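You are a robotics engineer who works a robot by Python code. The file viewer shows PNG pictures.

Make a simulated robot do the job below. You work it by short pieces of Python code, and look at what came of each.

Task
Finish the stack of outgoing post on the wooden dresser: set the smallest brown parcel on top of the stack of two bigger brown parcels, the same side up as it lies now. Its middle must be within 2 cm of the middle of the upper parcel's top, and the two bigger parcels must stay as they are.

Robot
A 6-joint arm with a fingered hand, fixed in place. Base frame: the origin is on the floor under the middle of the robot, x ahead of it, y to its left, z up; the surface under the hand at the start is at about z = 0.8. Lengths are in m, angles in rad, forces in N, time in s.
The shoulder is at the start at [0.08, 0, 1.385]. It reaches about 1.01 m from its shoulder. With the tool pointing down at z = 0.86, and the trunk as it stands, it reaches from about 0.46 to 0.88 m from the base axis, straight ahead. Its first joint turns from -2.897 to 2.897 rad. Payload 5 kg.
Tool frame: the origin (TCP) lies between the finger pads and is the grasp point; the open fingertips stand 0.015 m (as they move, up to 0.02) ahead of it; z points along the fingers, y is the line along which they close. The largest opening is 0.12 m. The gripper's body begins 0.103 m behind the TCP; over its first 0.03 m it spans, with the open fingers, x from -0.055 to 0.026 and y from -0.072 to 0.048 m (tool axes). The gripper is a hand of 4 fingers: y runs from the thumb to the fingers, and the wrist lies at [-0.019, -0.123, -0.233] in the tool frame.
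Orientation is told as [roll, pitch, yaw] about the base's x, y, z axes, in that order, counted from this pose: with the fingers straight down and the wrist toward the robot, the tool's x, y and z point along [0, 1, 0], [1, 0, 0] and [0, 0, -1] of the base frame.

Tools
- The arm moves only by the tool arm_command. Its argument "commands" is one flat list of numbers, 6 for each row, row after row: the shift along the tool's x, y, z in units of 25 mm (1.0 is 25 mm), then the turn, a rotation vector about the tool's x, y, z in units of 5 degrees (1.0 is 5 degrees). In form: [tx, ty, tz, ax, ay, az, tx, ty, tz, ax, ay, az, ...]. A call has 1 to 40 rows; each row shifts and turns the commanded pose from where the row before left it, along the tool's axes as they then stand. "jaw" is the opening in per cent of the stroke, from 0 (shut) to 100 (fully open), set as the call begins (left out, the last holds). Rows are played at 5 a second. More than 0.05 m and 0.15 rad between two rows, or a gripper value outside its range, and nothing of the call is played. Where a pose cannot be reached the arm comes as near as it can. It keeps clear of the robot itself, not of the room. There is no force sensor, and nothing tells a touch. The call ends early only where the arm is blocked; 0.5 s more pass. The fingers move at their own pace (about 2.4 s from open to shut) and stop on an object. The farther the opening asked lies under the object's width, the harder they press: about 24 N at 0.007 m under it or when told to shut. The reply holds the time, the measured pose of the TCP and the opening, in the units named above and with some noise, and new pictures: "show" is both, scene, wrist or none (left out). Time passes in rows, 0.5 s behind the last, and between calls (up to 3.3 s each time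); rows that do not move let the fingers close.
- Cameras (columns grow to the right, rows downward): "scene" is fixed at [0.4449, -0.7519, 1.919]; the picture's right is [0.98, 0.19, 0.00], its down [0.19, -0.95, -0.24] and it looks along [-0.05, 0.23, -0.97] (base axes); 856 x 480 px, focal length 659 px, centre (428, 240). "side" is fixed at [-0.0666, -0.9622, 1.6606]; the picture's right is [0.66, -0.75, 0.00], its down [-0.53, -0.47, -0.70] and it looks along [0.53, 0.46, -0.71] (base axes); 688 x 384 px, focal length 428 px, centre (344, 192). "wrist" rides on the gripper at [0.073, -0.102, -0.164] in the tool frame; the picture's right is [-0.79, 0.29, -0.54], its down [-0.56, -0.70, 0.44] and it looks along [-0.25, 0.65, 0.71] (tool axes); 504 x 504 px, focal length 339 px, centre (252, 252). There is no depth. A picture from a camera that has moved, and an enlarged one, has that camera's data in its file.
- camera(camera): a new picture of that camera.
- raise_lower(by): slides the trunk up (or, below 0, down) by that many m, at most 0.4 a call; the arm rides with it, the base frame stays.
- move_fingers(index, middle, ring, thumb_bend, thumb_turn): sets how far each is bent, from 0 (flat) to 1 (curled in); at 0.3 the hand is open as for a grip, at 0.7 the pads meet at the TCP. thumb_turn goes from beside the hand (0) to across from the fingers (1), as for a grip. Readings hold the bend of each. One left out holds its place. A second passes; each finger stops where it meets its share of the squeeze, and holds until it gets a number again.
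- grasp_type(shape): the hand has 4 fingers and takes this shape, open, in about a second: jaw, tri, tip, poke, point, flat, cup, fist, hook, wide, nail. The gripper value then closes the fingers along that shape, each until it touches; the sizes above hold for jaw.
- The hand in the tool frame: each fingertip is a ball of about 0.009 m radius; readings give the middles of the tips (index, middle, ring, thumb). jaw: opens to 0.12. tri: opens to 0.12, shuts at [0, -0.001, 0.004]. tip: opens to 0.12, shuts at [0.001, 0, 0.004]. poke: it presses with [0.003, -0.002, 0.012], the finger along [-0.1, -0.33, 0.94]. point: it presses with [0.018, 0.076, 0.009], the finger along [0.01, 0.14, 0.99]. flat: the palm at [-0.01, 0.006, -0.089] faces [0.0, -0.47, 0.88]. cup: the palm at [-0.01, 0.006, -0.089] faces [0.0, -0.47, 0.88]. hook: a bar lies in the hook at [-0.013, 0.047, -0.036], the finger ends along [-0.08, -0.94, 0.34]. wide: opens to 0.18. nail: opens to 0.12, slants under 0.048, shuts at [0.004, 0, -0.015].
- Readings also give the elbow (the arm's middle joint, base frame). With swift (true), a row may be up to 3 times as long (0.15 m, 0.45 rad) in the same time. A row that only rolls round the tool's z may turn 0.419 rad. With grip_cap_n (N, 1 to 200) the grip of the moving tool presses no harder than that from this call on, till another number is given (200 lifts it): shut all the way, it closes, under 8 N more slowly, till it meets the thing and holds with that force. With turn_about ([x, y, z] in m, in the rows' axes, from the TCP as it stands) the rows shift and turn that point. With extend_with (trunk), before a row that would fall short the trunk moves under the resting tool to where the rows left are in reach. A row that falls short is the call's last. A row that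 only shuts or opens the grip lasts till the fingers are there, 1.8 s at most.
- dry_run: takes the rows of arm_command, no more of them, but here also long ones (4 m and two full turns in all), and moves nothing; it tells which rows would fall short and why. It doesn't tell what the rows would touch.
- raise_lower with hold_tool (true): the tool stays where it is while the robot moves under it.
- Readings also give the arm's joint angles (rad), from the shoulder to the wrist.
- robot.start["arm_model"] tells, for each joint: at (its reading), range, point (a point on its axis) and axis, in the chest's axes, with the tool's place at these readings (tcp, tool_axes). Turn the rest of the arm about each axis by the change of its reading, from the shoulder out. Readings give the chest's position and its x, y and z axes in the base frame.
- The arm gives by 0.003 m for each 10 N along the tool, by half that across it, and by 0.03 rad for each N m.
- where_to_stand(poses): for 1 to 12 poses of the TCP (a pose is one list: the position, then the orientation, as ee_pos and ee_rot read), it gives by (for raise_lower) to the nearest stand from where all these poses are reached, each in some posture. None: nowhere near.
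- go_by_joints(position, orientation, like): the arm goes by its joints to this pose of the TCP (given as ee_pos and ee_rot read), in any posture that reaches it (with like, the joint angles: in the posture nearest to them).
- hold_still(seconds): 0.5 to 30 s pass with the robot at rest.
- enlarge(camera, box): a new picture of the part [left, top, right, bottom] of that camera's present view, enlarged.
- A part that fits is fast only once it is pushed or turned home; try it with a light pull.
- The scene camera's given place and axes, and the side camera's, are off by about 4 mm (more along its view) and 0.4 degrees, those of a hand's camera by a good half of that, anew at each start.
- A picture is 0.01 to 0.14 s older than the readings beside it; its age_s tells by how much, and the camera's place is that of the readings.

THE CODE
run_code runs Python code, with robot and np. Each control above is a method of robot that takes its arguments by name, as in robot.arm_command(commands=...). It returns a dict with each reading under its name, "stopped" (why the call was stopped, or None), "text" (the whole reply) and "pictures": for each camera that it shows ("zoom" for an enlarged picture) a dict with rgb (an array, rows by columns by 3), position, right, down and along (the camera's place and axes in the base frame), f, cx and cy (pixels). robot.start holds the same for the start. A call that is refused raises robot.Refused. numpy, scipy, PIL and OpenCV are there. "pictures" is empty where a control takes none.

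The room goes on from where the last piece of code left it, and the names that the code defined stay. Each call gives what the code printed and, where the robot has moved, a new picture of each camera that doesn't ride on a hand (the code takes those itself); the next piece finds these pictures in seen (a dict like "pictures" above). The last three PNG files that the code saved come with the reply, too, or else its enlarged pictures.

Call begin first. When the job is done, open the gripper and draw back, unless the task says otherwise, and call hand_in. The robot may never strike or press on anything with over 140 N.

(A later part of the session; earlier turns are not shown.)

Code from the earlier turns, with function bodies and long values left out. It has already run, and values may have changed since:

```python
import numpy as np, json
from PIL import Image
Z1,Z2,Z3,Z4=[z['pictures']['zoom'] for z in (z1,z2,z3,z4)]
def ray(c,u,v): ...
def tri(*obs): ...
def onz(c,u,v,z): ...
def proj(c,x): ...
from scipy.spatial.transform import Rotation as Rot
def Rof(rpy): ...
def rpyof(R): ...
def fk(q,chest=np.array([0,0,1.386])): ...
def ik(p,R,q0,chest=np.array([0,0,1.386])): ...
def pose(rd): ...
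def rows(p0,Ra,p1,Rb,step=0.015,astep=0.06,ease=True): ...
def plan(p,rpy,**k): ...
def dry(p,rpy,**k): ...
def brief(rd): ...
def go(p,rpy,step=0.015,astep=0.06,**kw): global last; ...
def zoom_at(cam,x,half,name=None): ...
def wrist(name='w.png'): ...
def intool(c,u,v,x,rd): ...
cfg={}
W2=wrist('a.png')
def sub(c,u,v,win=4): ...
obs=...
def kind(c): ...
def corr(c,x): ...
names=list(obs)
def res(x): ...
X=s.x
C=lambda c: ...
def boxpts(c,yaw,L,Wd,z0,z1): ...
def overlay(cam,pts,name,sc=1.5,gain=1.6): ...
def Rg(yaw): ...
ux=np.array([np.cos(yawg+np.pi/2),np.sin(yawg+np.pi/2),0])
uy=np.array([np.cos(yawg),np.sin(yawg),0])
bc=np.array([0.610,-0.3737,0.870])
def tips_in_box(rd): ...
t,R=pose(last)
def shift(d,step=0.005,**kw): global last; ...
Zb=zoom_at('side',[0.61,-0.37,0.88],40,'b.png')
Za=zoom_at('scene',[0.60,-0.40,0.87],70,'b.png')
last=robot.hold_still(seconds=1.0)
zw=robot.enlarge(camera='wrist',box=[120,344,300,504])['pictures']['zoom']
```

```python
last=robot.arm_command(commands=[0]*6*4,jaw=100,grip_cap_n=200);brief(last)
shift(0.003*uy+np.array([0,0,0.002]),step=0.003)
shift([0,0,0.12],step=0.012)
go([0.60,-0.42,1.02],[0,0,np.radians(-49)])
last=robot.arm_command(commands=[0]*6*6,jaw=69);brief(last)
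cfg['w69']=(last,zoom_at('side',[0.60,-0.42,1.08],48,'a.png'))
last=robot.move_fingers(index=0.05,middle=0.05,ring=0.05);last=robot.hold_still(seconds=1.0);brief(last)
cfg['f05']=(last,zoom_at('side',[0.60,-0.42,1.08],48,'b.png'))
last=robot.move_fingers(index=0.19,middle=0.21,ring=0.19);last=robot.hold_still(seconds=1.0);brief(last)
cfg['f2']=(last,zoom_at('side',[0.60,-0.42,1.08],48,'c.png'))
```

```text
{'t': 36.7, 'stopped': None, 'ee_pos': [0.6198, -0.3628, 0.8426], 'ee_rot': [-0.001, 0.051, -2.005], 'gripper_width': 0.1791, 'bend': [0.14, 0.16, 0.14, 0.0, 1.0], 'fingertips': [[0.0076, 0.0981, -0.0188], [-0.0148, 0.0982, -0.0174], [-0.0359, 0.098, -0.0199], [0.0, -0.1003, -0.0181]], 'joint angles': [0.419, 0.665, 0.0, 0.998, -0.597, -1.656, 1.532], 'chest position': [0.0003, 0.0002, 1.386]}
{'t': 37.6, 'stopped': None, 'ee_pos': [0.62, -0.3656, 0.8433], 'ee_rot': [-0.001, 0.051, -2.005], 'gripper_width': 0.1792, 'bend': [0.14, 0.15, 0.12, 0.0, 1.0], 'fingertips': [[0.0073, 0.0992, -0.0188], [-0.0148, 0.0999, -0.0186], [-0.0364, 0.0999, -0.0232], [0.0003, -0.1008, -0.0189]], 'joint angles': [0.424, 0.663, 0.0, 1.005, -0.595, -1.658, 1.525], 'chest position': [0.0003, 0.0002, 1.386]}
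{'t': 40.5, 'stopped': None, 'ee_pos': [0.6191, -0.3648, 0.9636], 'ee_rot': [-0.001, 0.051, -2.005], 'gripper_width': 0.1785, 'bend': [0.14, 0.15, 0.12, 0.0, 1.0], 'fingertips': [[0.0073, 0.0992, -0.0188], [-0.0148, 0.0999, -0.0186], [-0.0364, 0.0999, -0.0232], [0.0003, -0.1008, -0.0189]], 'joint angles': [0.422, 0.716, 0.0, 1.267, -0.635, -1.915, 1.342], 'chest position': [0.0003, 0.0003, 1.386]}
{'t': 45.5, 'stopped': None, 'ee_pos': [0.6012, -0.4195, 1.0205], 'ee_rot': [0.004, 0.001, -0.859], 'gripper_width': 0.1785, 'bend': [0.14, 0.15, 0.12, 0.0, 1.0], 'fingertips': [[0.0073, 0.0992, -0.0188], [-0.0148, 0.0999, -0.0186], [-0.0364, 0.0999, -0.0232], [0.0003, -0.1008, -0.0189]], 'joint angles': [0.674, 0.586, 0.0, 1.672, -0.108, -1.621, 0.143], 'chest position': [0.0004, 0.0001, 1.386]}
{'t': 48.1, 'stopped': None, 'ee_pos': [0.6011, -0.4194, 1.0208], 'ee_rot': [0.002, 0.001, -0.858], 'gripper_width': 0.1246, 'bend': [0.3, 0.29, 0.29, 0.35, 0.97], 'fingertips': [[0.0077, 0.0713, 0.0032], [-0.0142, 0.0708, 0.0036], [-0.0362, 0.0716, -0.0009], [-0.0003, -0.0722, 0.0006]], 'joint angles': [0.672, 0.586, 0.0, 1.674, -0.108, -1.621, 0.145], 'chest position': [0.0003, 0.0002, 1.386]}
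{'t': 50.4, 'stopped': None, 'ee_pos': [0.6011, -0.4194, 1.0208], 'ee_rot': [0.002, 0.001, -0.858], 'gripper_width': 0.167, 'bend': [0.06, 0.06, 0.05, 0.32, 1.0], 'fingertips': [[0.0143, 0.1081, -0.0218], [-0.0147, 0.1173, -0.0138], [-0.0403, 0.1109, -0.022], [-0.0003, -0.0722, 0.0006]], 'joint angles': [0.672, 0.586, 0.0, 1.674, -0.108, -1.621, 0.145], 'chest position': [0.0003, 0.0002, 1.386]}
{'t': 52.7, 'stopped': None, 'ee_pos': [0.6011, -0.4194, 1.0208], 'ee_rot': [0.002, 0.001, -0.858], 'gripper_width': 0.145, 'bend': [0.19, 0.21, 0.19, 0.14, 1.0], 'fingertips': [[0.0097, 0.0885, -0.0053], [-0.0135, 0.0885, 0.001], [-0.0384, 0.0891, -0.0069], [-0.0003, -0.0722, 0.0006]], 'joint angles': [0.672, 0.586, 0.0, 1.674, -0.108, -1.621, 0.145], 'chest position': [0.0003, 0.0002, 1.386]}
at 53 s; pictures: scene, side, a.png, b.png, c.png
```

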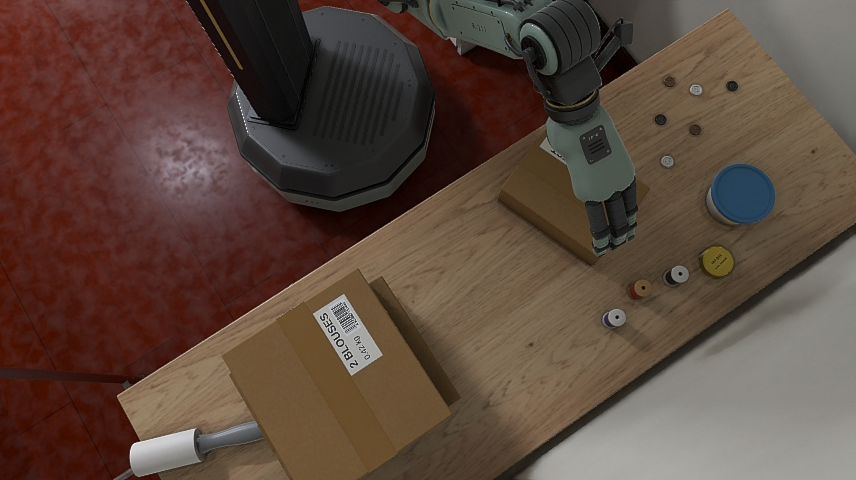

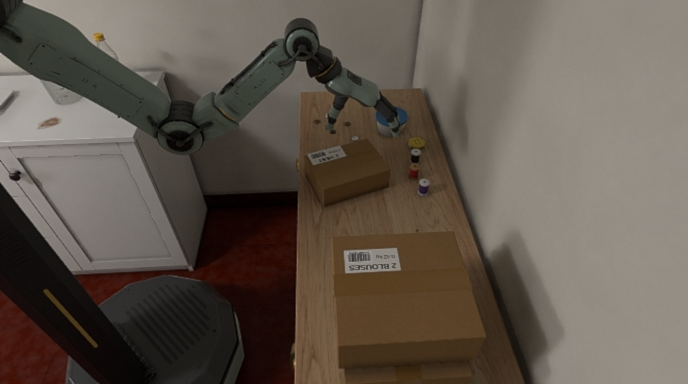

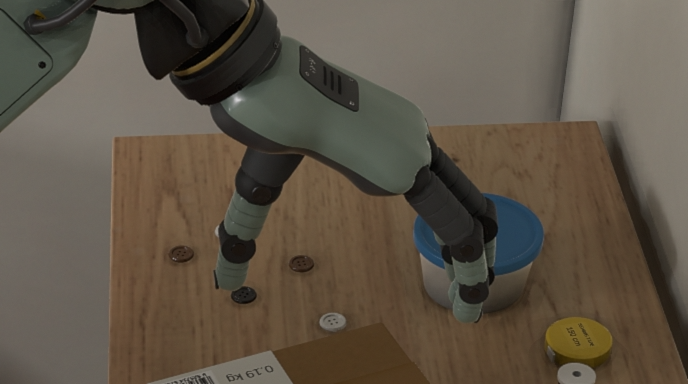

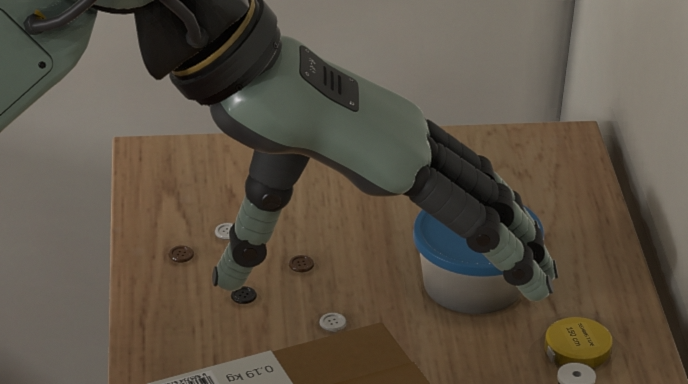

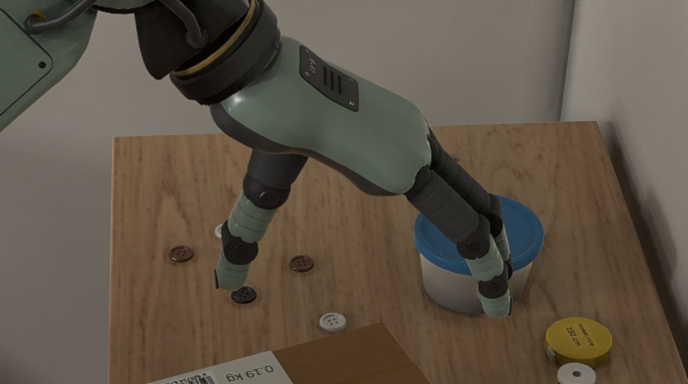

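```python
last=robot.grasp_type(shape='wide');last=robot.hold_still(seconds=0.7);brief(last)
go([0.58,-0.36,1.06],[0,0,np.radians(-20)])
W5=wrist('a.png')
L0={n:X[18+3*i:21+3*i] for i,n in enumerate(names)}
L1={}
for n in ['lab1','lab2','lab3','lab4']:
    u,v=proj(C(W5),L0[n]-0.003*uy);uv=sub(W5,u,v,win=5)
    ref=[o for o in obs[n] if o[0] is W2][0]
    L1[n]=onz(C(W5),*uv,0.870);print(n,uv,L1[n],L1[n]-onz(C(W2),*ref[1:],0.870))
Zs=robot.enlarge(camera='side',box=[285,120,425,220])['pictures']['zoom']
for n in ['lab1','lab2','lab3','lab4']:
    u,v=proj(C(Zs),L0[n]-0.003*uy);uv=sub(Zs,u,v,win=5)
    ref=[o for o in obs[n] if o[0] is Z2][0]
    d=onz(C(Zs),*uv,0.870)-onz(C(Z2),*ref[1:],0.870);print(n,uv,d,d@ux,d@uy)
overlay(Zs,boxpts(bc-0.003*uy,np.radians(-25.2),0.2,0.15,0.8,0.87),'b.png')
```

```text
{'t': 54.5, 'stopped': None, 'ee_pos': [0.6011, -0.4194, 1.0208], 'ee_rot': [0.002, 0.001, -0.858], 'gripper_width': 0.1796, 'bend': [0.14, 0.16, 0.13, 0.0, 1.0], 'fingertips': [[0.0083, 0.0998, -0.0197], [-0.0147, 0.099, -0.0187], [-0.0358, 0.0994, -0.023], [0.0002, -0.1003, -0.0193]], 'joint angles': [0.672, 0.586, 0.0, 1.674, -0.108, -1.621, 0.145], 'chest position': [0.0003, 0.0002, 1.386]}
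{'t': 57.2, 'stopped': None, 'ee_pos': [0.5793, -0.3607, 1.0596], 'ee_rot': [-0.004, -0.002, -0.346], 'gripper_width': 0.1796, 'bend': [0.14, 0.16, 0.13, 0.0, 1.0], 'fingertips': [[0.0083, 0.0998, -0.0197], [-0.0147, 0.099, -0.0187], [-0.0358, 0.0994, -0.023], [0.0002, -0.1003, -0.0193]], 'joint angles': [0.728, 0.567, 0.0, 1.855, 0.23, -1.801, -0.257], 'chest position': [0.0002, 0.0002, 1.386]}
lab1 [ 28.4321 389.2811] [ 0.5628 -0.2648  0.87  ] [0.0032 0.0037 0.    ]
lab2 [106.9351 300.0596] [ 0.6538 -0.3078  0.87  ] [0.0032 0.0027 0.    ]
lab3 [146.5388 328.4806] [ 0.6321 -0.3531  0.87  ] [0.0029 0.0031 0.    ]
lab4 [ 79.9596 421.4743] [ 0.5412 -0.3102  0.87  ] [0.0029 0.0038 0.    ]
lab1 [159.6975 131.7877] [0.0022 0.0027 0.    ] 0.0008382659280455613 -0.0034148625569487266
lab2 [284.9106  97.8629] [0.0018 0.0023 0.    ] 0.0006601071584971569 -0.0028305084551853775
lab3 [311.2024 137.3004] [0.0014 0.0021 0.    ] 0.0004328076252065016 -0.0024998618836467664
lab4 [183.5174 173.0391] [ 0.0019  0.0028 -0.    ] 0.0005227270908693494 -0.0033103289622899708
at 57 s; pictures: scene, side, a.png, b.png
```

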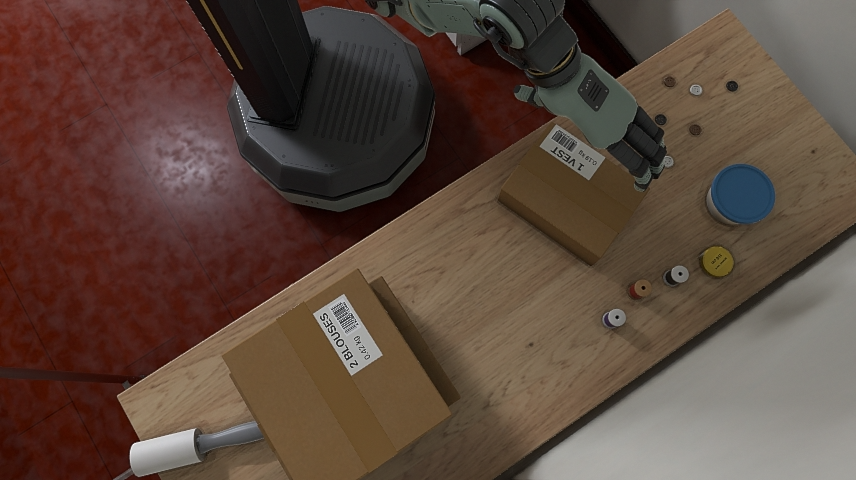

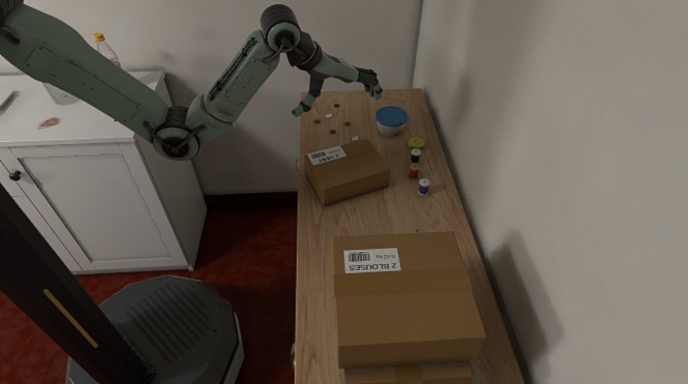

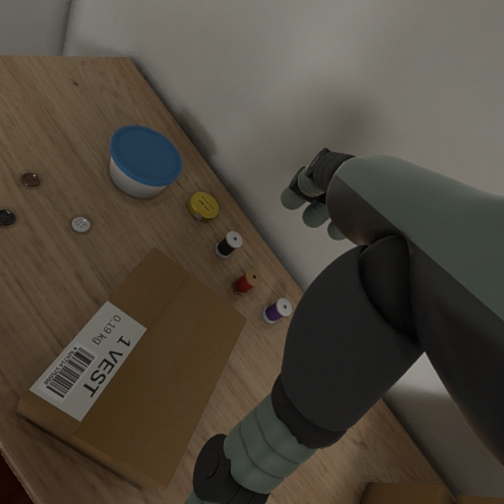

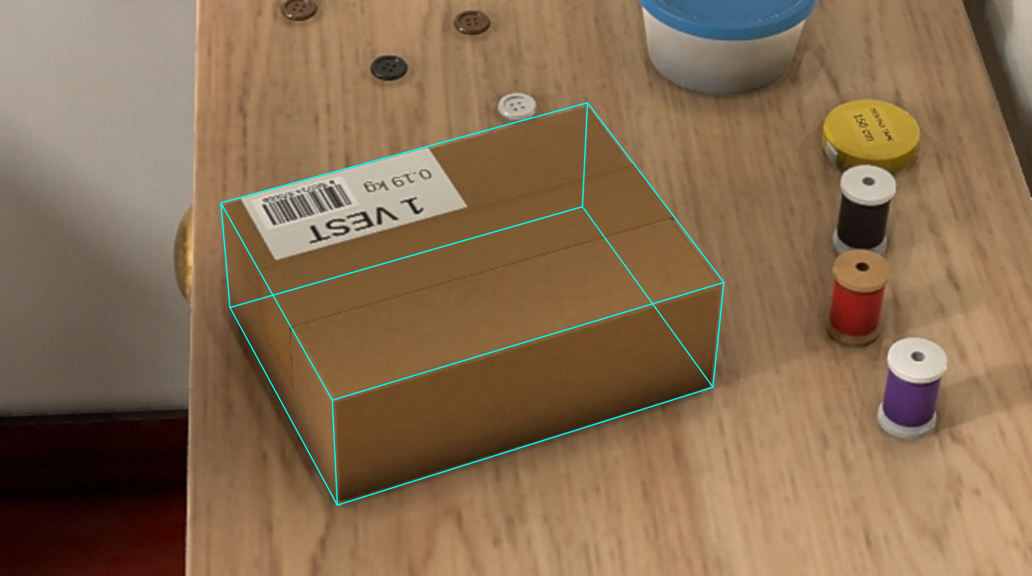

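```python
bc=bc-0.0027*uy+0.0005*ux
yawg=np.radians(-115.2);th=np.radians(1.0)
ux=np.array([np.cos(yawg+np.pi/2),np.sin(yawg+np.pi/2),0]);uy=np.array([np.cos(yawg),np.sin(yawg),0])
pg=bc-0.002*uy+0.003*ux
go([0.60,-0.40,1.02],[0,0,np.radians(-80)])
go([pg[0],pg[1],0.93],rpyof(Rg(yawg)))
go([pg[0],pg[1],0.875],rpyof(Rg(yawg)),step=0.01)
go([pg[0],pg[1],0.8535],rpyof(Rg(yawg)),step=0.004)
print(pg);tips_in_box(last)
Wa=wrist('a.png')
```

```text
{'t': 61.9, 'stopped': None, 'ee_pos': [0.5996, -0.3993, 1.0195], 'ee_rot': [0.003, 0.007, -1.394], 'gripper_width': 0.1796, 'bend': [0.14, 0.16, 0.13, 0.0, 1.0], 'fingertips': [[0.0083, 0.0998, -0.0197], [-0.0147, 0.099, -0.0187], [-0.0358, 0.0994, -0.023], [0.0002, -0.1003, -0.0193]], 'joint angles': [0.534, 0.611, 0.0, 1.627, -0.476, -1.761, 0.654], 'chest position': [0.0002, 0.0002, 1.386]}
{'t': 65.0, 'stopped': None, 'ee_pos': [0.6167, -0.3724, 0.9297], 'ee_rot': [-0.004, 0.009, -2.011], 'gripper_width': 0.1796, 'bend': [0.14, 0.16, 0.13, 0.0, 1.0], 'fingertips': [[0.0083, 0.0998, -0.0197], [-0.0147, 0.099, -0.0187], [-0.0358, 0.0994, -0.023], [0.0002, -0.1003, -0.0193]], 'joint angles': [0.419, 0.689, 0.0, 1.194, -0.663, -1.834, 1.396], 'chest position': [0.0003, 0.0002, 1.386]}
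{'t': 67.1, 'stopped': None, 'ee_pos': [0.6142, -0.3702, 0.8755], 'ee_rot': [-0.001, 0.022, -2.009], 'gripper_width': 0.1796, 'bend': [0.14, 0.16, 0.13, 0.0, 1.0], 'fingertips': [[0.0083, 0.0998, -0.0197], [-0.0147, 0.099, -0.0187], [-0.0358, 0.0994, -0.023], [0.0002, -0.1003, -0.0193]], 'joint angles': [0.422, 0.658, 0.0, 1.098, -0.634, -1.73, 1.473], 'chest position': [0.0004, 0.0002, 1.386]}
{'t': 69.2, 'stopped': None, 'ee_pos': [0.6144, -0.3696, 0.8537], 'ee_rot': [0.004, 0.014, -2.009], 'gripper_width': 0.1796, 'bend': [0.14, 0.16, 0.13, 0.0, 1.0], 'fingertips': [[0.0083, 0.0998, -0.0197], [-0.0147, 0.099, -0.0187], [-0.0358, 0.0994, -0.023], [0.0002, -0.1003, -0.0193]], 'joint angles': [0.419, 0.656, 0.0, 1.037, -0.635, -1.676, 1.517], 'chest position': [0.0002, 0.0003, 1.386]}
[ 0.6152 -0.3709  0.87  ]
[0.0101 0.0972 0.002 ]
[-0.0129  0.0964  0.001 ]
[-0.034   0.0969  0.0052]
[ 0.0017 -0.1029  0.0044]
at 69 s; pictures: scene, side, a.png
```

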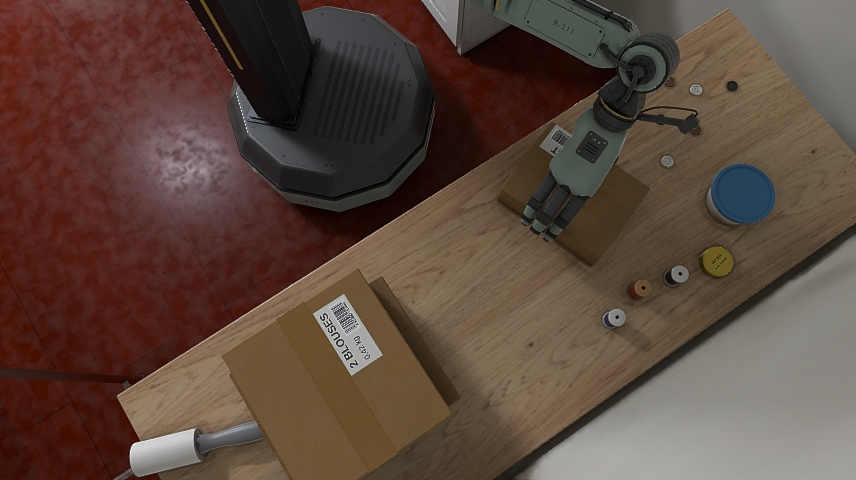

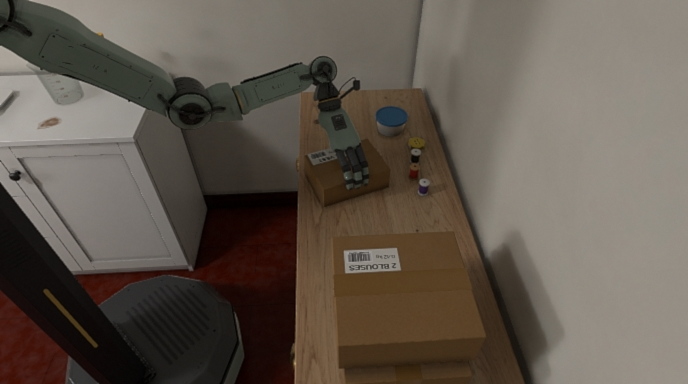

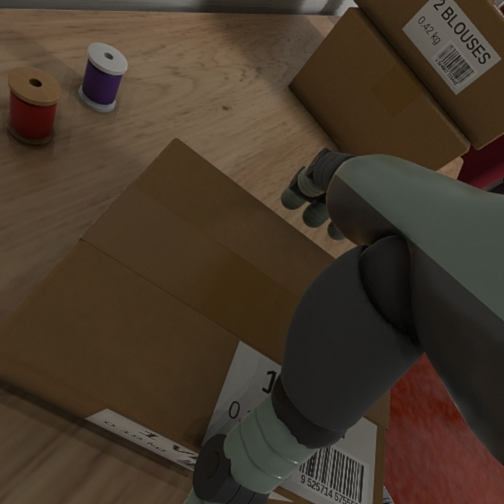

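```python
last=robot.arm_command(commands=[0]*6*12,jaw=60,grip_cap_n=4);brief(last);tips_in_box(last)
Wa=wrist('a.png')
def wz(name='b.png',box=[140,344,300,504]):
    zw=robot.enlarge(camera='wrist',box=box)['pictures']['zoom']
    Image.fromarray(np.clip(zw['rgb']*2.0,0,255).astype(np.uint8)).save(name);return zw
wz()
Zb=zoom_at('side',[0.61,-0.37,0.88],40,'c.png')
```

```text
{'t': 72.4, 'stopped': None, 'ee_pos': [0.6148, -0.3698, 0.8543], 'ee_rot': [0.005, 0.011, -2.008], 'gripper_width': 0.1489, 'bend': [0.23, 0.24, 0.23, 0.0, 1.0], 'fingertips': [[0.0079, 0.0839, -0.0052], [-0.014, 0.0826, -0.0041], [-0.0359, 0.0832, -0.0082], [0.0, -0.086, -0.0076]], 'joint angles': [0.417, 0.656, 0.0, 1.035, -0.641, -1.676, 1.517], 'chest position': [-0.0001, 0.0003, 1.386]}
[ 0.0103  0.0811 -0.0114]
[-0.0116  0.0798 -0.0126]
[-0.0335  0.0805 -0.0086]
[ 0.0019 -0.0888 -0.0072]
at 72 s; pictures: scene, side, a.png, b.png, c.png
```

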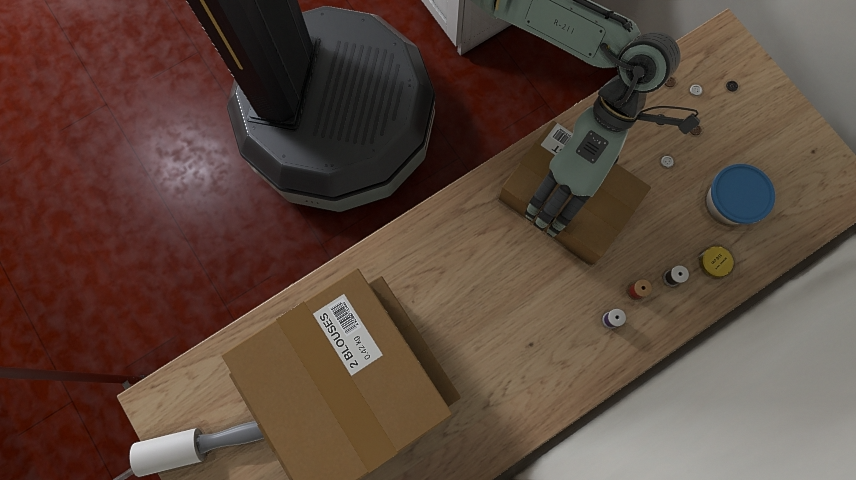

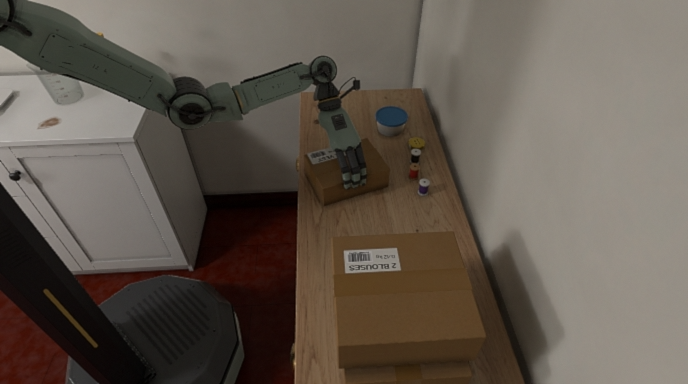

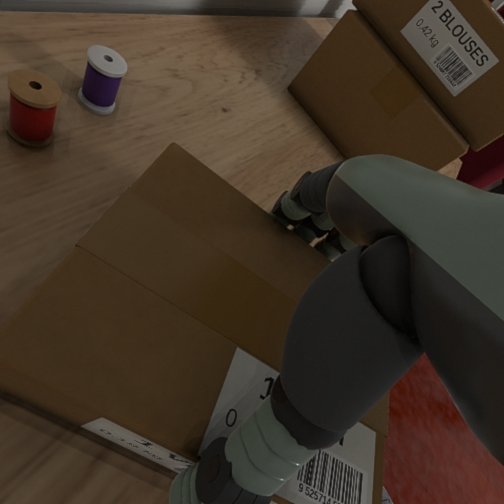

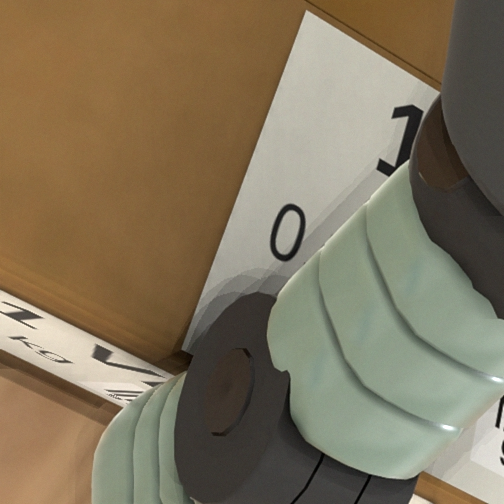

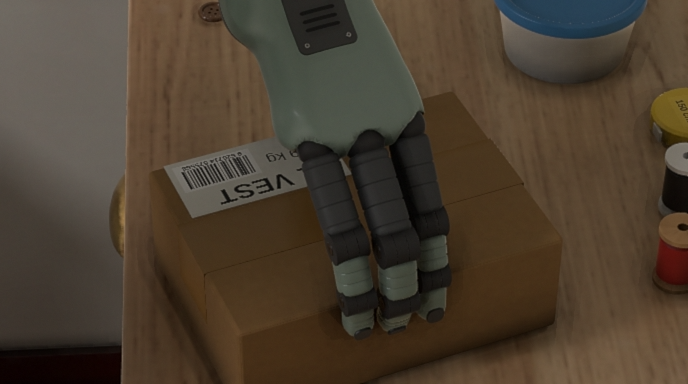

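```python
last=robot.arm_command(commands=[0]*6*6,jaw=60,grip_cap_n=16);brief(last);tips_in_box(last)
Wg=wrist('a.png');rg=last
shift([0,0,0.012],step=0.002);tips_in_box(last)
last=robot.hold_still(seconds=1.0);brief(last)
Wl=wrist('b.png')
Zb=zoom_at('side',[0.61,-0.37,0.88],40,'c.png')
def labpx(w,guess=[(236,348),(203,451),(375,432),(84,428),(174,143)]):
    return np.array([sub(w,u,v,win=5) for u,v in guess])
print(labpx(Wa));print(labpx(Wg));print(labpx(Wl))
```

```text
{'t': 73.7, 'stopped': None, 'ee_pos': [0.6148, -0.3693, 0.8547], 'ee_rot': [0.007, 0.007, -2.004], 'gripper_width': 0.1464, 'bend': [0.24, 0.24, 0.23, 0.0, 1.0], 'fingertips': [[0.0085, 0.0828, -0.0049], [-0.0139, 0.0818, -0.0033], [-0.0361, 0.0821, -0.0079], [0.0014, -0.0828, -0.0059]], 'joint angles': [0.417, 0.654, 0.0, 1.037, -0.642, -1.676, 1.515], 'chest position': [-0.0002, 0.0005, 1.386]}
[ 0.011   0.0795 -0.0109]
[-0.0114  0.0786 -0.0127]
[-0.0336  0.0791 -0.0082]
[ 0.0028 -0.0861 -0.0088]
{'t': 75.8, 'stopped': None, 'ee_pos': [0.6161, -0.3701, 0.8648], 'ee_rot': [0.003, 0.013, -2.011], 'gripper_width': 0.145, 'bend': [0.24, 0.25, 0.24, 0.0, 1.0], 'fingertips': [[0.0085, 0.0828, -0.0049], [-0.0139, 0.0809, -0.002], [-0.0351, 0.0812, -0.007], [0.0014, -0.0828, -0.0059]], 'joint angles': [0.419, 0.658, 0.0, 1.063, -0.637, -1.7, 1.497], 'chest position': [0.0005, 0.0001, 1.386]}
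[ 0.012   0.0797 -0.0014]
[-0.0104  0.0778 -0.0043]
[-0.0316  0.0781  0.0006]
[ 0.0049 -0.0859  0.0018]
{'t': 76.8, 'stopped': None, 'ee_pos': [0.6161, -0.37, 0.8647], 'ee_rot': [0.003, 0.013, -2.011], 'gripper_width': 0.145, 'bend': [0.24, 0.25, 0.24, 0.0, 1.0], 'fingertips': [[0.0085, 0.0828, -0.0049], [-0.0139, 0.0809, -0.002], [-0.0353, 0.0811, -0.0061], [0.001, -0.0837, -0.0059]], 'joint angles': [0.419, 0.658, 0.0, 1.063, -0.637, -1.7, 1.497], 'chest position': [0.0005, 0.0001, 1.386]}
[[237.1236 346.3172]
 [203.     451.    ]
 [375.4888 431.8625]
 [ 80.5568 425.9192]
 [172.9055 141.35  ]]
[[236.2533 345.2522]
 [203.     451.    ]
 [374.5883 431.346 ]
 [ 80.2568 424.5117]
 [173.0701 141.1375]]
[[235.0434 346.0849]
 [203.     451.    ]
 [371.6792 432.6208]
 [ 84.     428.    ]
 [172.701  140.8258]]
at 77 s; pictures: scene, side, a.png, b.png, c.png
```

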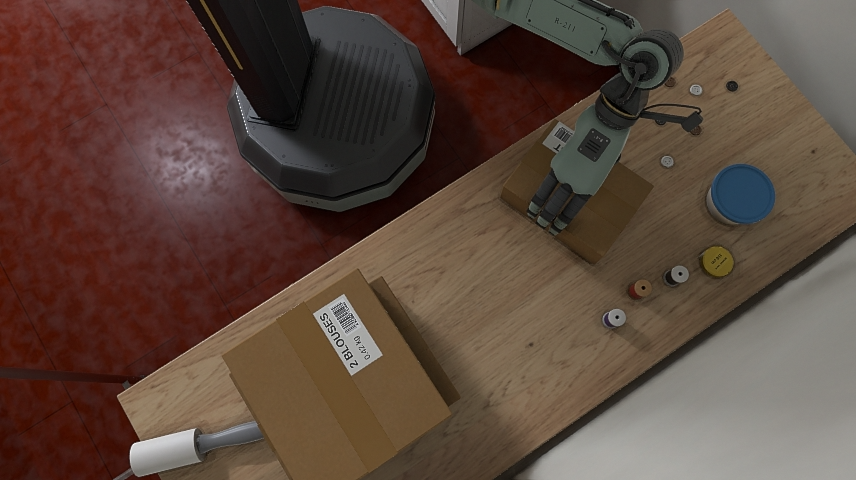

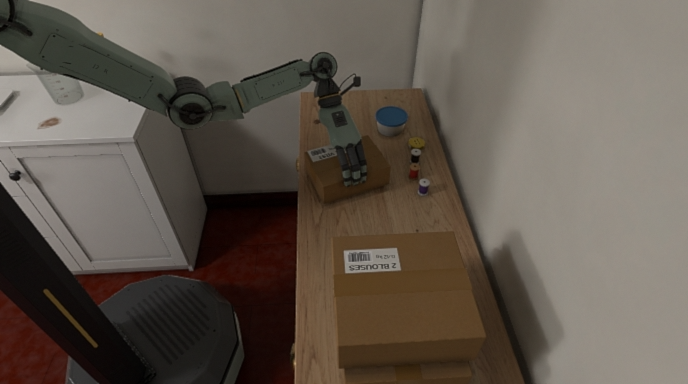

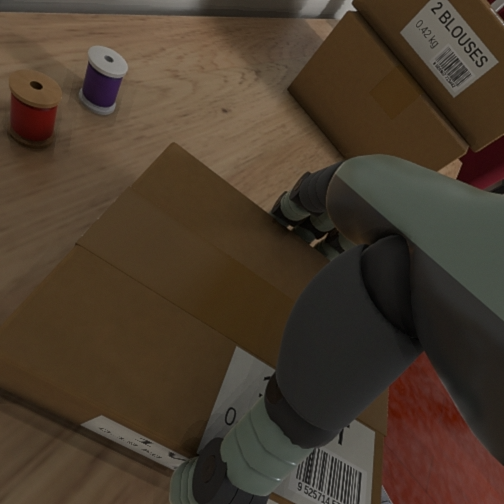

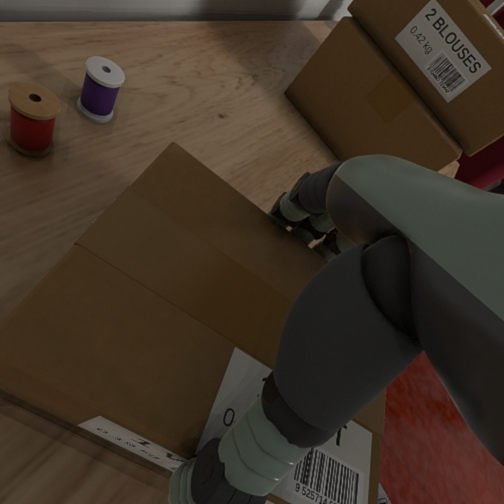

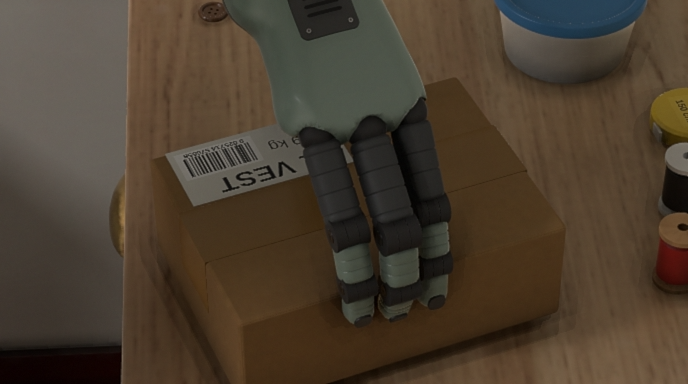

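```python
def feat(w): return np.array([sub(w,u,v,win=5) for u,v in [(235,346),(372,432),(173,141)]]).ravel()
print(feat(Wl))
for i in range(3):
    last=robot.hold_still(seconds=2.5)
    w=wrist('b.png');print(last['t'],feat(w),last['gripper_width'],last['fingertips'])
Image.fromarray(np.clip(np.abs(w['rgb'].astype(int)-Wl['rgb'].astype(int))*4,0,255).astype(np.uint8)).save('c.png')
```

```text
[235.0468 346.0848 371.6794 432.6212 172.701  140.826 ]
79.3 [234.8128 346.0523 371.5688 432.6147 172.74   140.7941] 0.145 [[0.0085, 0.0828, -0.0049], [-0.0139, 0.0809, -0.002], [-0.0353, 0.0811, -0.0061], [0.001, -0.0837, -0.0059]]
81.8 [234.3065 346.1095 371.5431 433.1271 172.6403 141.0919] 0.145 [[0.0086, 0.0826, -0.0039], [-0.0139, 0.0809, -0.002], [-0.0347, 0.0797, -0.0062], [0.001, -0.0837, -0.0059]]
84.3 [234.2763 346.1187 371.5854 433.1547 172.6715 141.0577] 0.145 [[0.0086, 0.0826, -0.0039], [-0.0139, 0.0809, -0.002], [-0.0347, 0.0797, -0.0062], [0.001, -0.0837, -0.0059]]
at 84 s; pictures: scene, side, b.png, c.png
```

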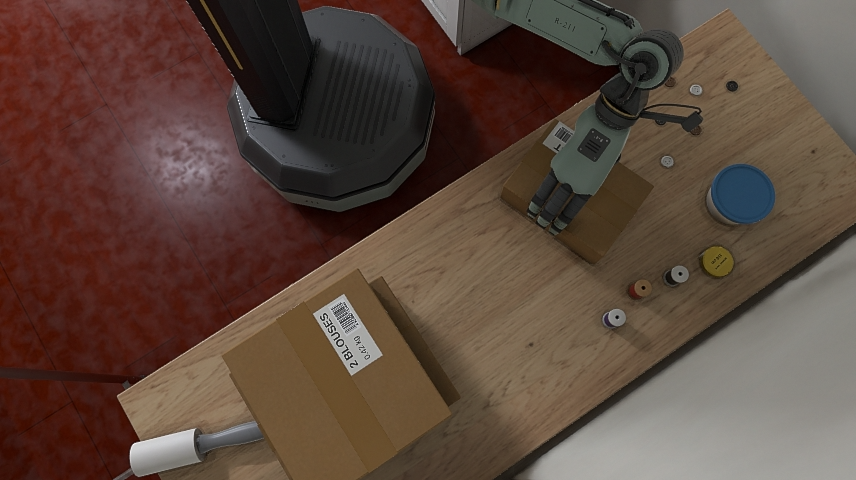

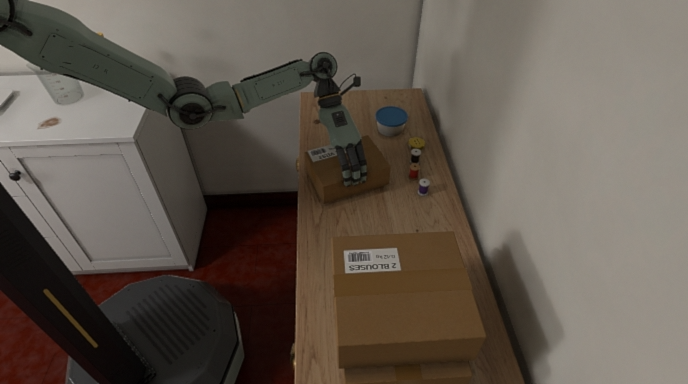

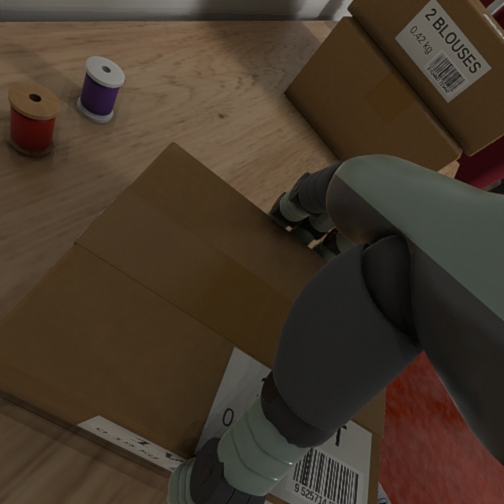

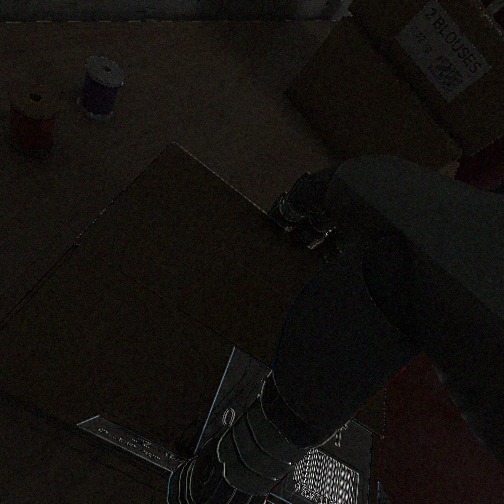

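```python
stc=np.array([0.3136,-0.7601,1.010])
bp=boxpts(stc,np.radians(-45.1),0.24,0.22,0.91,1.010)
overlay(Z3,bp,'a.png');overlay(Z4,bp,'b.png')
t,R=pose(last)
tilt=Rot.from_matrix(Rof([0,0,yawg]).T@R).as_rotvec();print(tilt)
def Rc(yaw): return Rof([0,0,np.radians(yaw)])@Rot.from_rotvec([0.011,0,0]).as_matrix()
way=[(np.array([0.616,-0.370,0.95]),Rc(-115.2)),(np.array([0.585,-0.49,1.03]),Rc(-115.2)),(np.array([0.55,-0.55,1.10]),Rc(-118)),(np.array([0.3136,-0.7601,1.10]),Rc(-135)),(np.array([0.3136,-0.7601,1.06]),Rc(-135))]
allr=[];p,Rr=t,R;q=np.array(last['joint angles'])
for pp,RR in way:
    allr.append(rows(p,Rr,pp,RR,step=0.03,astep=0.1,ease=False));p,Rr=pp,RR
    q,e=ik(pp,RR,q);print(pp,q,e)
allr=np.vstack(allr);print(len(allr))
print(robot.dry_run(commands=[float(x) for x in allr.ravel()])['text'])
```

```text
[0.013  0.003  0.0004]
[ 0.616 -0.37   0.95 ] [ 0.4178  0.7002  0.      1.2338 -0.6701 -1.8738  1.366 ] 7.177645082110614e-11
[ 0.585 -0.49   1.03 ] [ 0.6054  0.8576  0.      1.1704 -0.6523 -1.8419  1.1644] 5.907553101114384e-15
[ 0.55 -0.55  1.1 ] [ 0.7064  0.9779  0.      1.1394 -0.6545 -1.8851  1.0698] 1.1961668277047274e-09
[ 0.3136 -0.7601  1.1   ] [ 1.1386  1.1896  0.      0.682  -0.5906 -1.6136  1.1128] 3.4582441540218604e-09
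[ 0.3136 -0.7601  1.06  ] [ 1.1386  1.1566  0.      0.6348 -0.5902 -1.547   1.1575] 4.1519558360454957e-11
25
every row is in reach
fingertips at the last pose, as now bent (base frame): [[0.258, -0.825, 1.061], [0.244, -0.808, 1.059], [0.23, -0.792, 1.063], [0.372, -0.702, 1.066]]
at 84 s; pictures: scene, side, a.png, b.png
```

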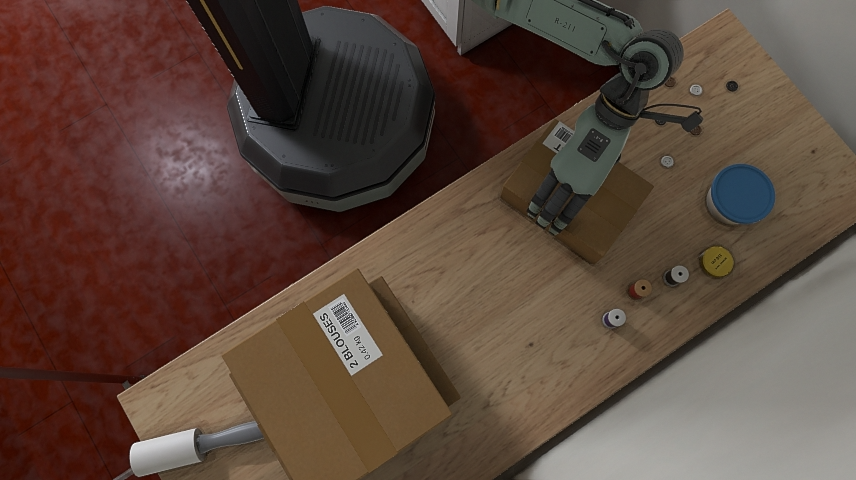

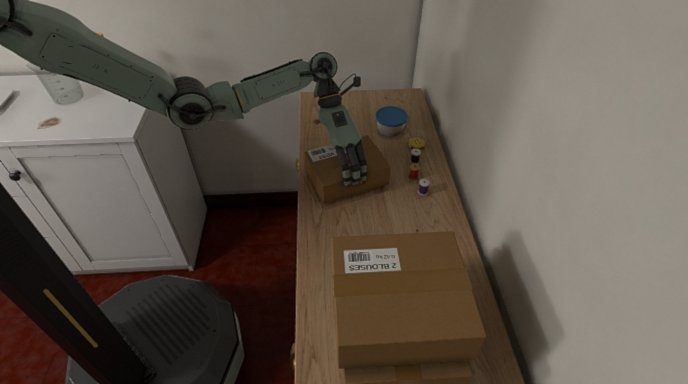

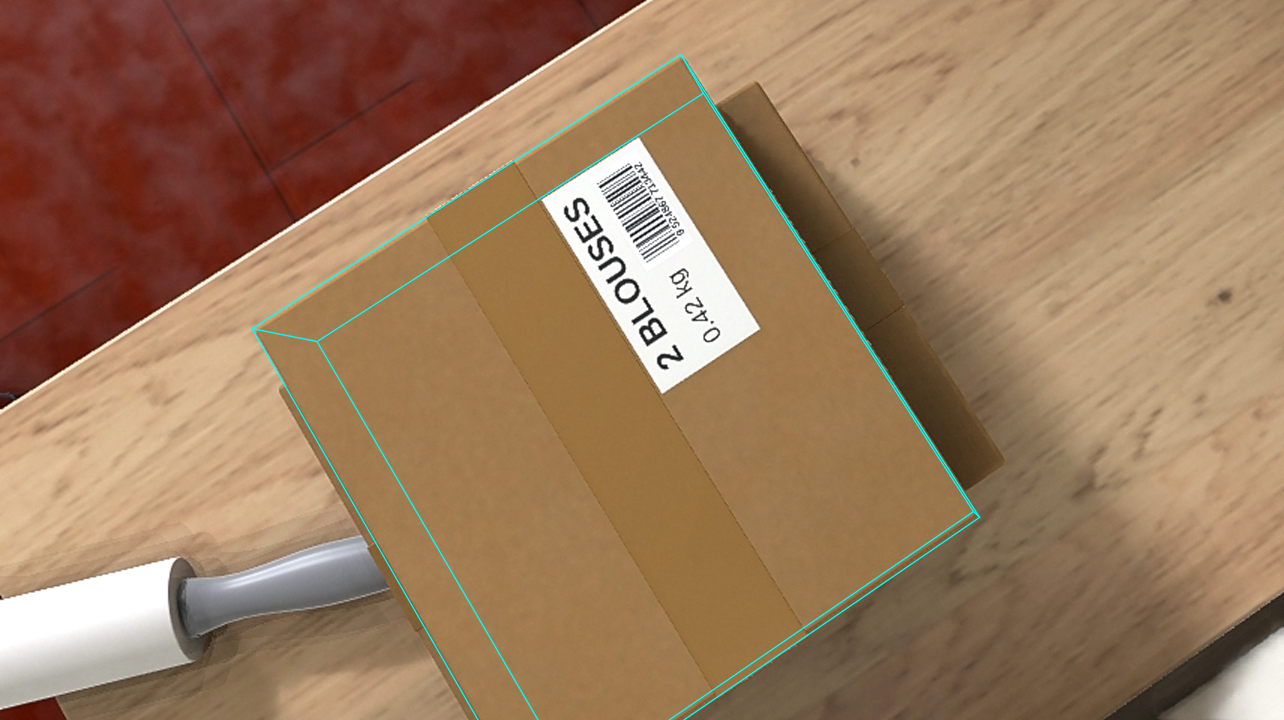

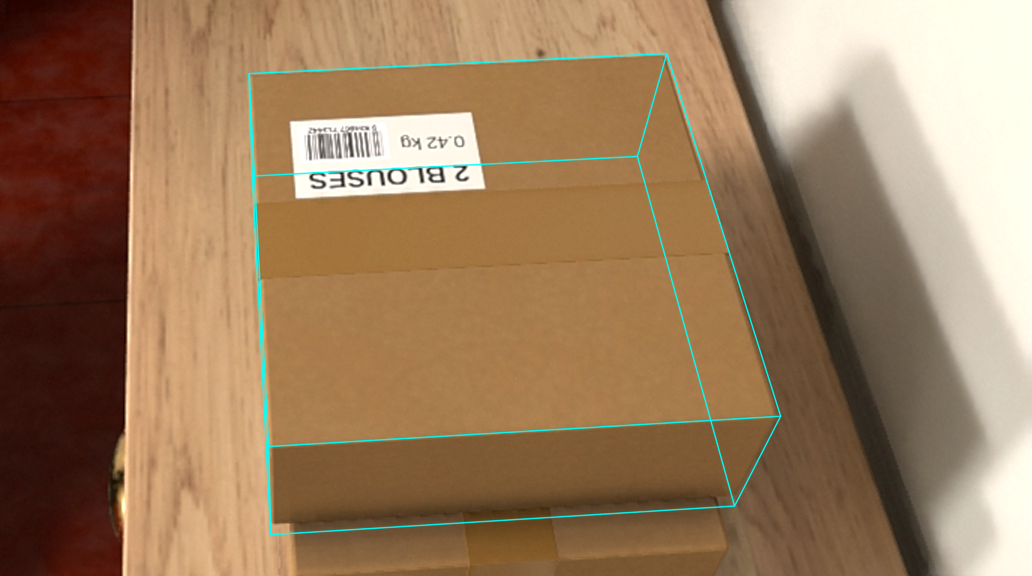

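```python
go([0.616,-0.370,0.94],rpyof(Rc(-115.2)),step=0.008)
print(feat(wrist('a.png')))
go([0.55,-0.54,1.105],rpyof(Rc(-118)),step=0.011)
print(feat(wrist('b.png')))
Zb=zoom_at('side',[0.55,-0.54,1.10],55,'c.png')
```

```text
{'t': 87.4, 'stopped': None, 'ee_pos': [0.6154, -0.3699, 0.9406], 'ee_rot': [0.003, 0.013, -2.011], 'gripper_width': 0.145, 'bend': [0.24, 0.25, 0.24, 0.0, 1.0], 'fingertips': [[0.0081, 0.0817, -0.0045], [-0.0139, 0.0809, -0.002], [-0.0347, 0.0797, -0.0062], [0.001, -0.0837, -0.0059]], 'joint angles': [0.419, 0.688, 0.0, 1.234, -0.663, -1.859, 1.375], 'chest position': [0.0005, 0.0001, 1.386]}
[234.3298 346.067  371.5772 433.1031 172.3904 141.2507]
{'t': 92.9, 'stopped': None, 'ee_pos': [0.5489, -0.5411, 1.1041], 'ee_rot': [-0.005, 0.013, -2.059], 'gripper_width': 0.1451, 'bend': [0.24, 0.25, 0.24, 0.0, 1.0], 'fingertips': [[0.0081, 0.0817, -0.0045], [-0.0139, 0.0809, -0.002], [-0.0355, 0.0811, -0.0058], [0.001, -0.0837, -0.0059]], 'joint angles': [0.696, 0.97, 0.0, 1.173, -0.661, -1.916, 1.056], 'chest position': [0.0005, -0.0001, 1.386]}
[234.0754 346.2417 370.83   432.8826 173.     141.    ]
at 93 s; pictures: scene, side, a.png, b.png, c.png
```

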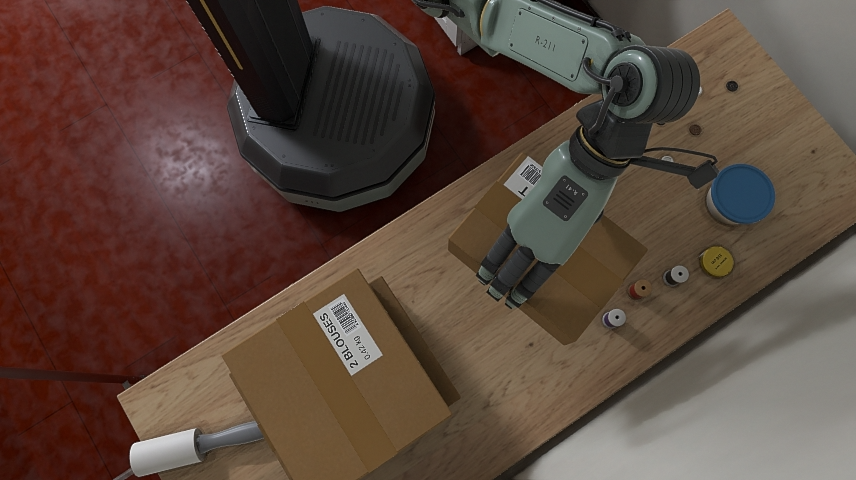

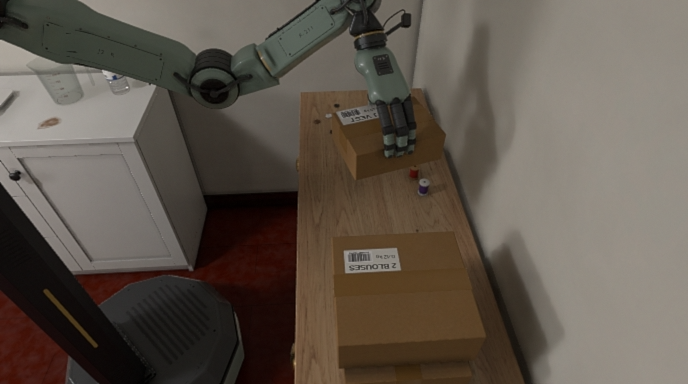

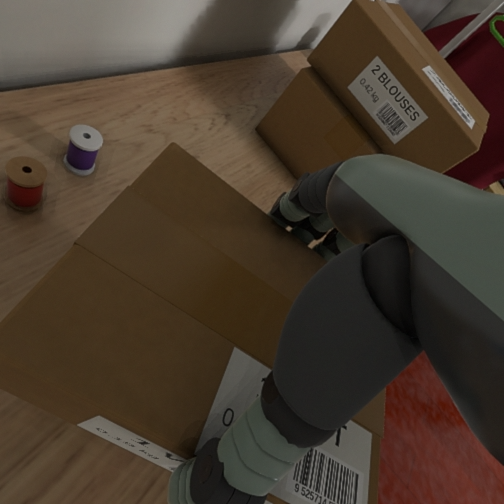

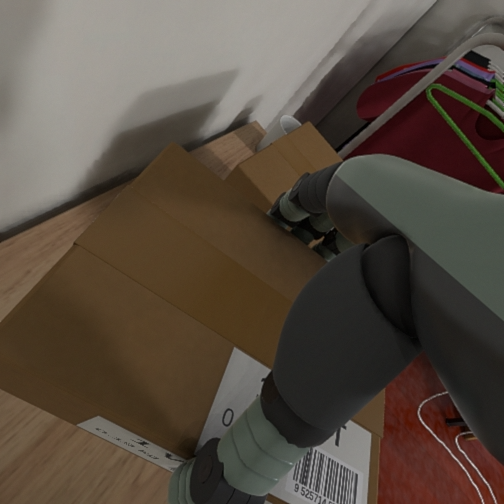

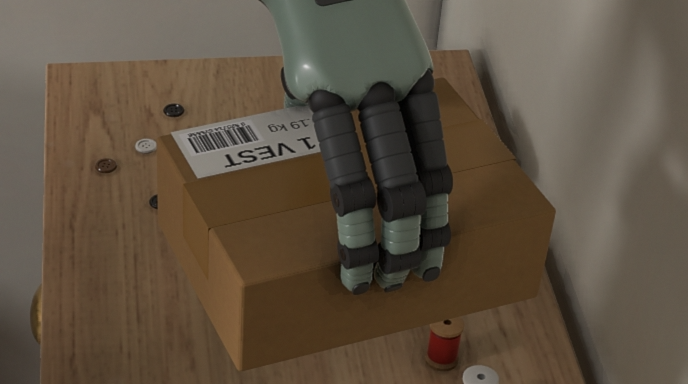

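```python
go([0.3145,-0.7615,1.105],rpyof(Rc(-135.1)),step=0.011)
last=robot.hold_still(seconds=0.5);brief(last)
print(feat(wrist('c.png')))
Za=zoom_at('scene',[0.3136,-0.76,1.08],125);Zb=zoom_at('side',[0.3136,-0.76,1.05],85)
def heldbox(rd,off=(-0.002,-0.001,-0.0155),rv=(-0.011,0,0)):
    t,R=pose(rd);Rb=R@Rot.from_rotvec(rv).as_matrix()
    return [t+R@np.array(off)+Rb@np.array([sx*0.099,sy*0.075,z]) for z in (0,0.07) for sx,sy in [(-1,-1),(1,-1),(1,1),(-1,1)]]
hb=heldbox(last);print(np.array(hb))
overlay(Za,hb,'a.png');overlay(Zb,hb,'b.png')
```

```text
{'t': 100.0, 'stopped': None, 'ee_pos': [0.3144, -0.7599, 1.1027], 'ee_rot': [0.003, 0.018, -2.358], 'gripper_width': 0.1451, 'bend': [0.24, 0.25, 0.24, 0.0, 1.0], 'fingertips': [[0.0094, 0.0822, -0.004], [-0.012, 0.0811, -0.0017], [-0.0355, 0.0811, -0.0058], [0.001, -0.0837, -0.0059]], 'joint angles': [1.14, 1.194, 0.0, 0.686, -0.585, -1.623, 1.11], 'chest position': [0.0003, -0.0003, 1.386]}
{'t': 100.5, 'stopped': None, 'ee_pos': [0.3147, -0.7603, 1.1026], 'ee_rot': [0.003, 0.018, -2.358], 'gripper_width': 0.1451, 'bend': [0.24, 0.25, 0.24, 0.0, 1.0], 'fingertips': [[0.0094, 0.0822, -0.004], [-0.012, 0.0811, -0.0017], [-0.0355, 0.0811, -0.0058], [0.001, -0.0837, -0.0059]], 'joint angles': [1.14, 1.197, 0.0, 0.681, -0.585, -1.62, 1.112], 'chest position': [0.0004, -0.0003, 1.386]}
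[233.5504 346.0914 370.2724 431.8637 172.4782 140.4908]
[[ 0.297  -0.6353  1.1183]
 [ 0.4368 -0.7755  1.1189]
 [ 0.3305 -0.8814  1.1179]
 [ 0.1908 -0.7411  1.1173]
 [ 0.2975 -0.6351  1.0483]
 [ 0.4373 -0.7753  1.0489]
 [ 0.331  -0.8812  1.0479]
 [ 0.1913 -0.7409  1.0473]]
at 100 s; pictures: scene, side, c.png, a.png, b.png
```

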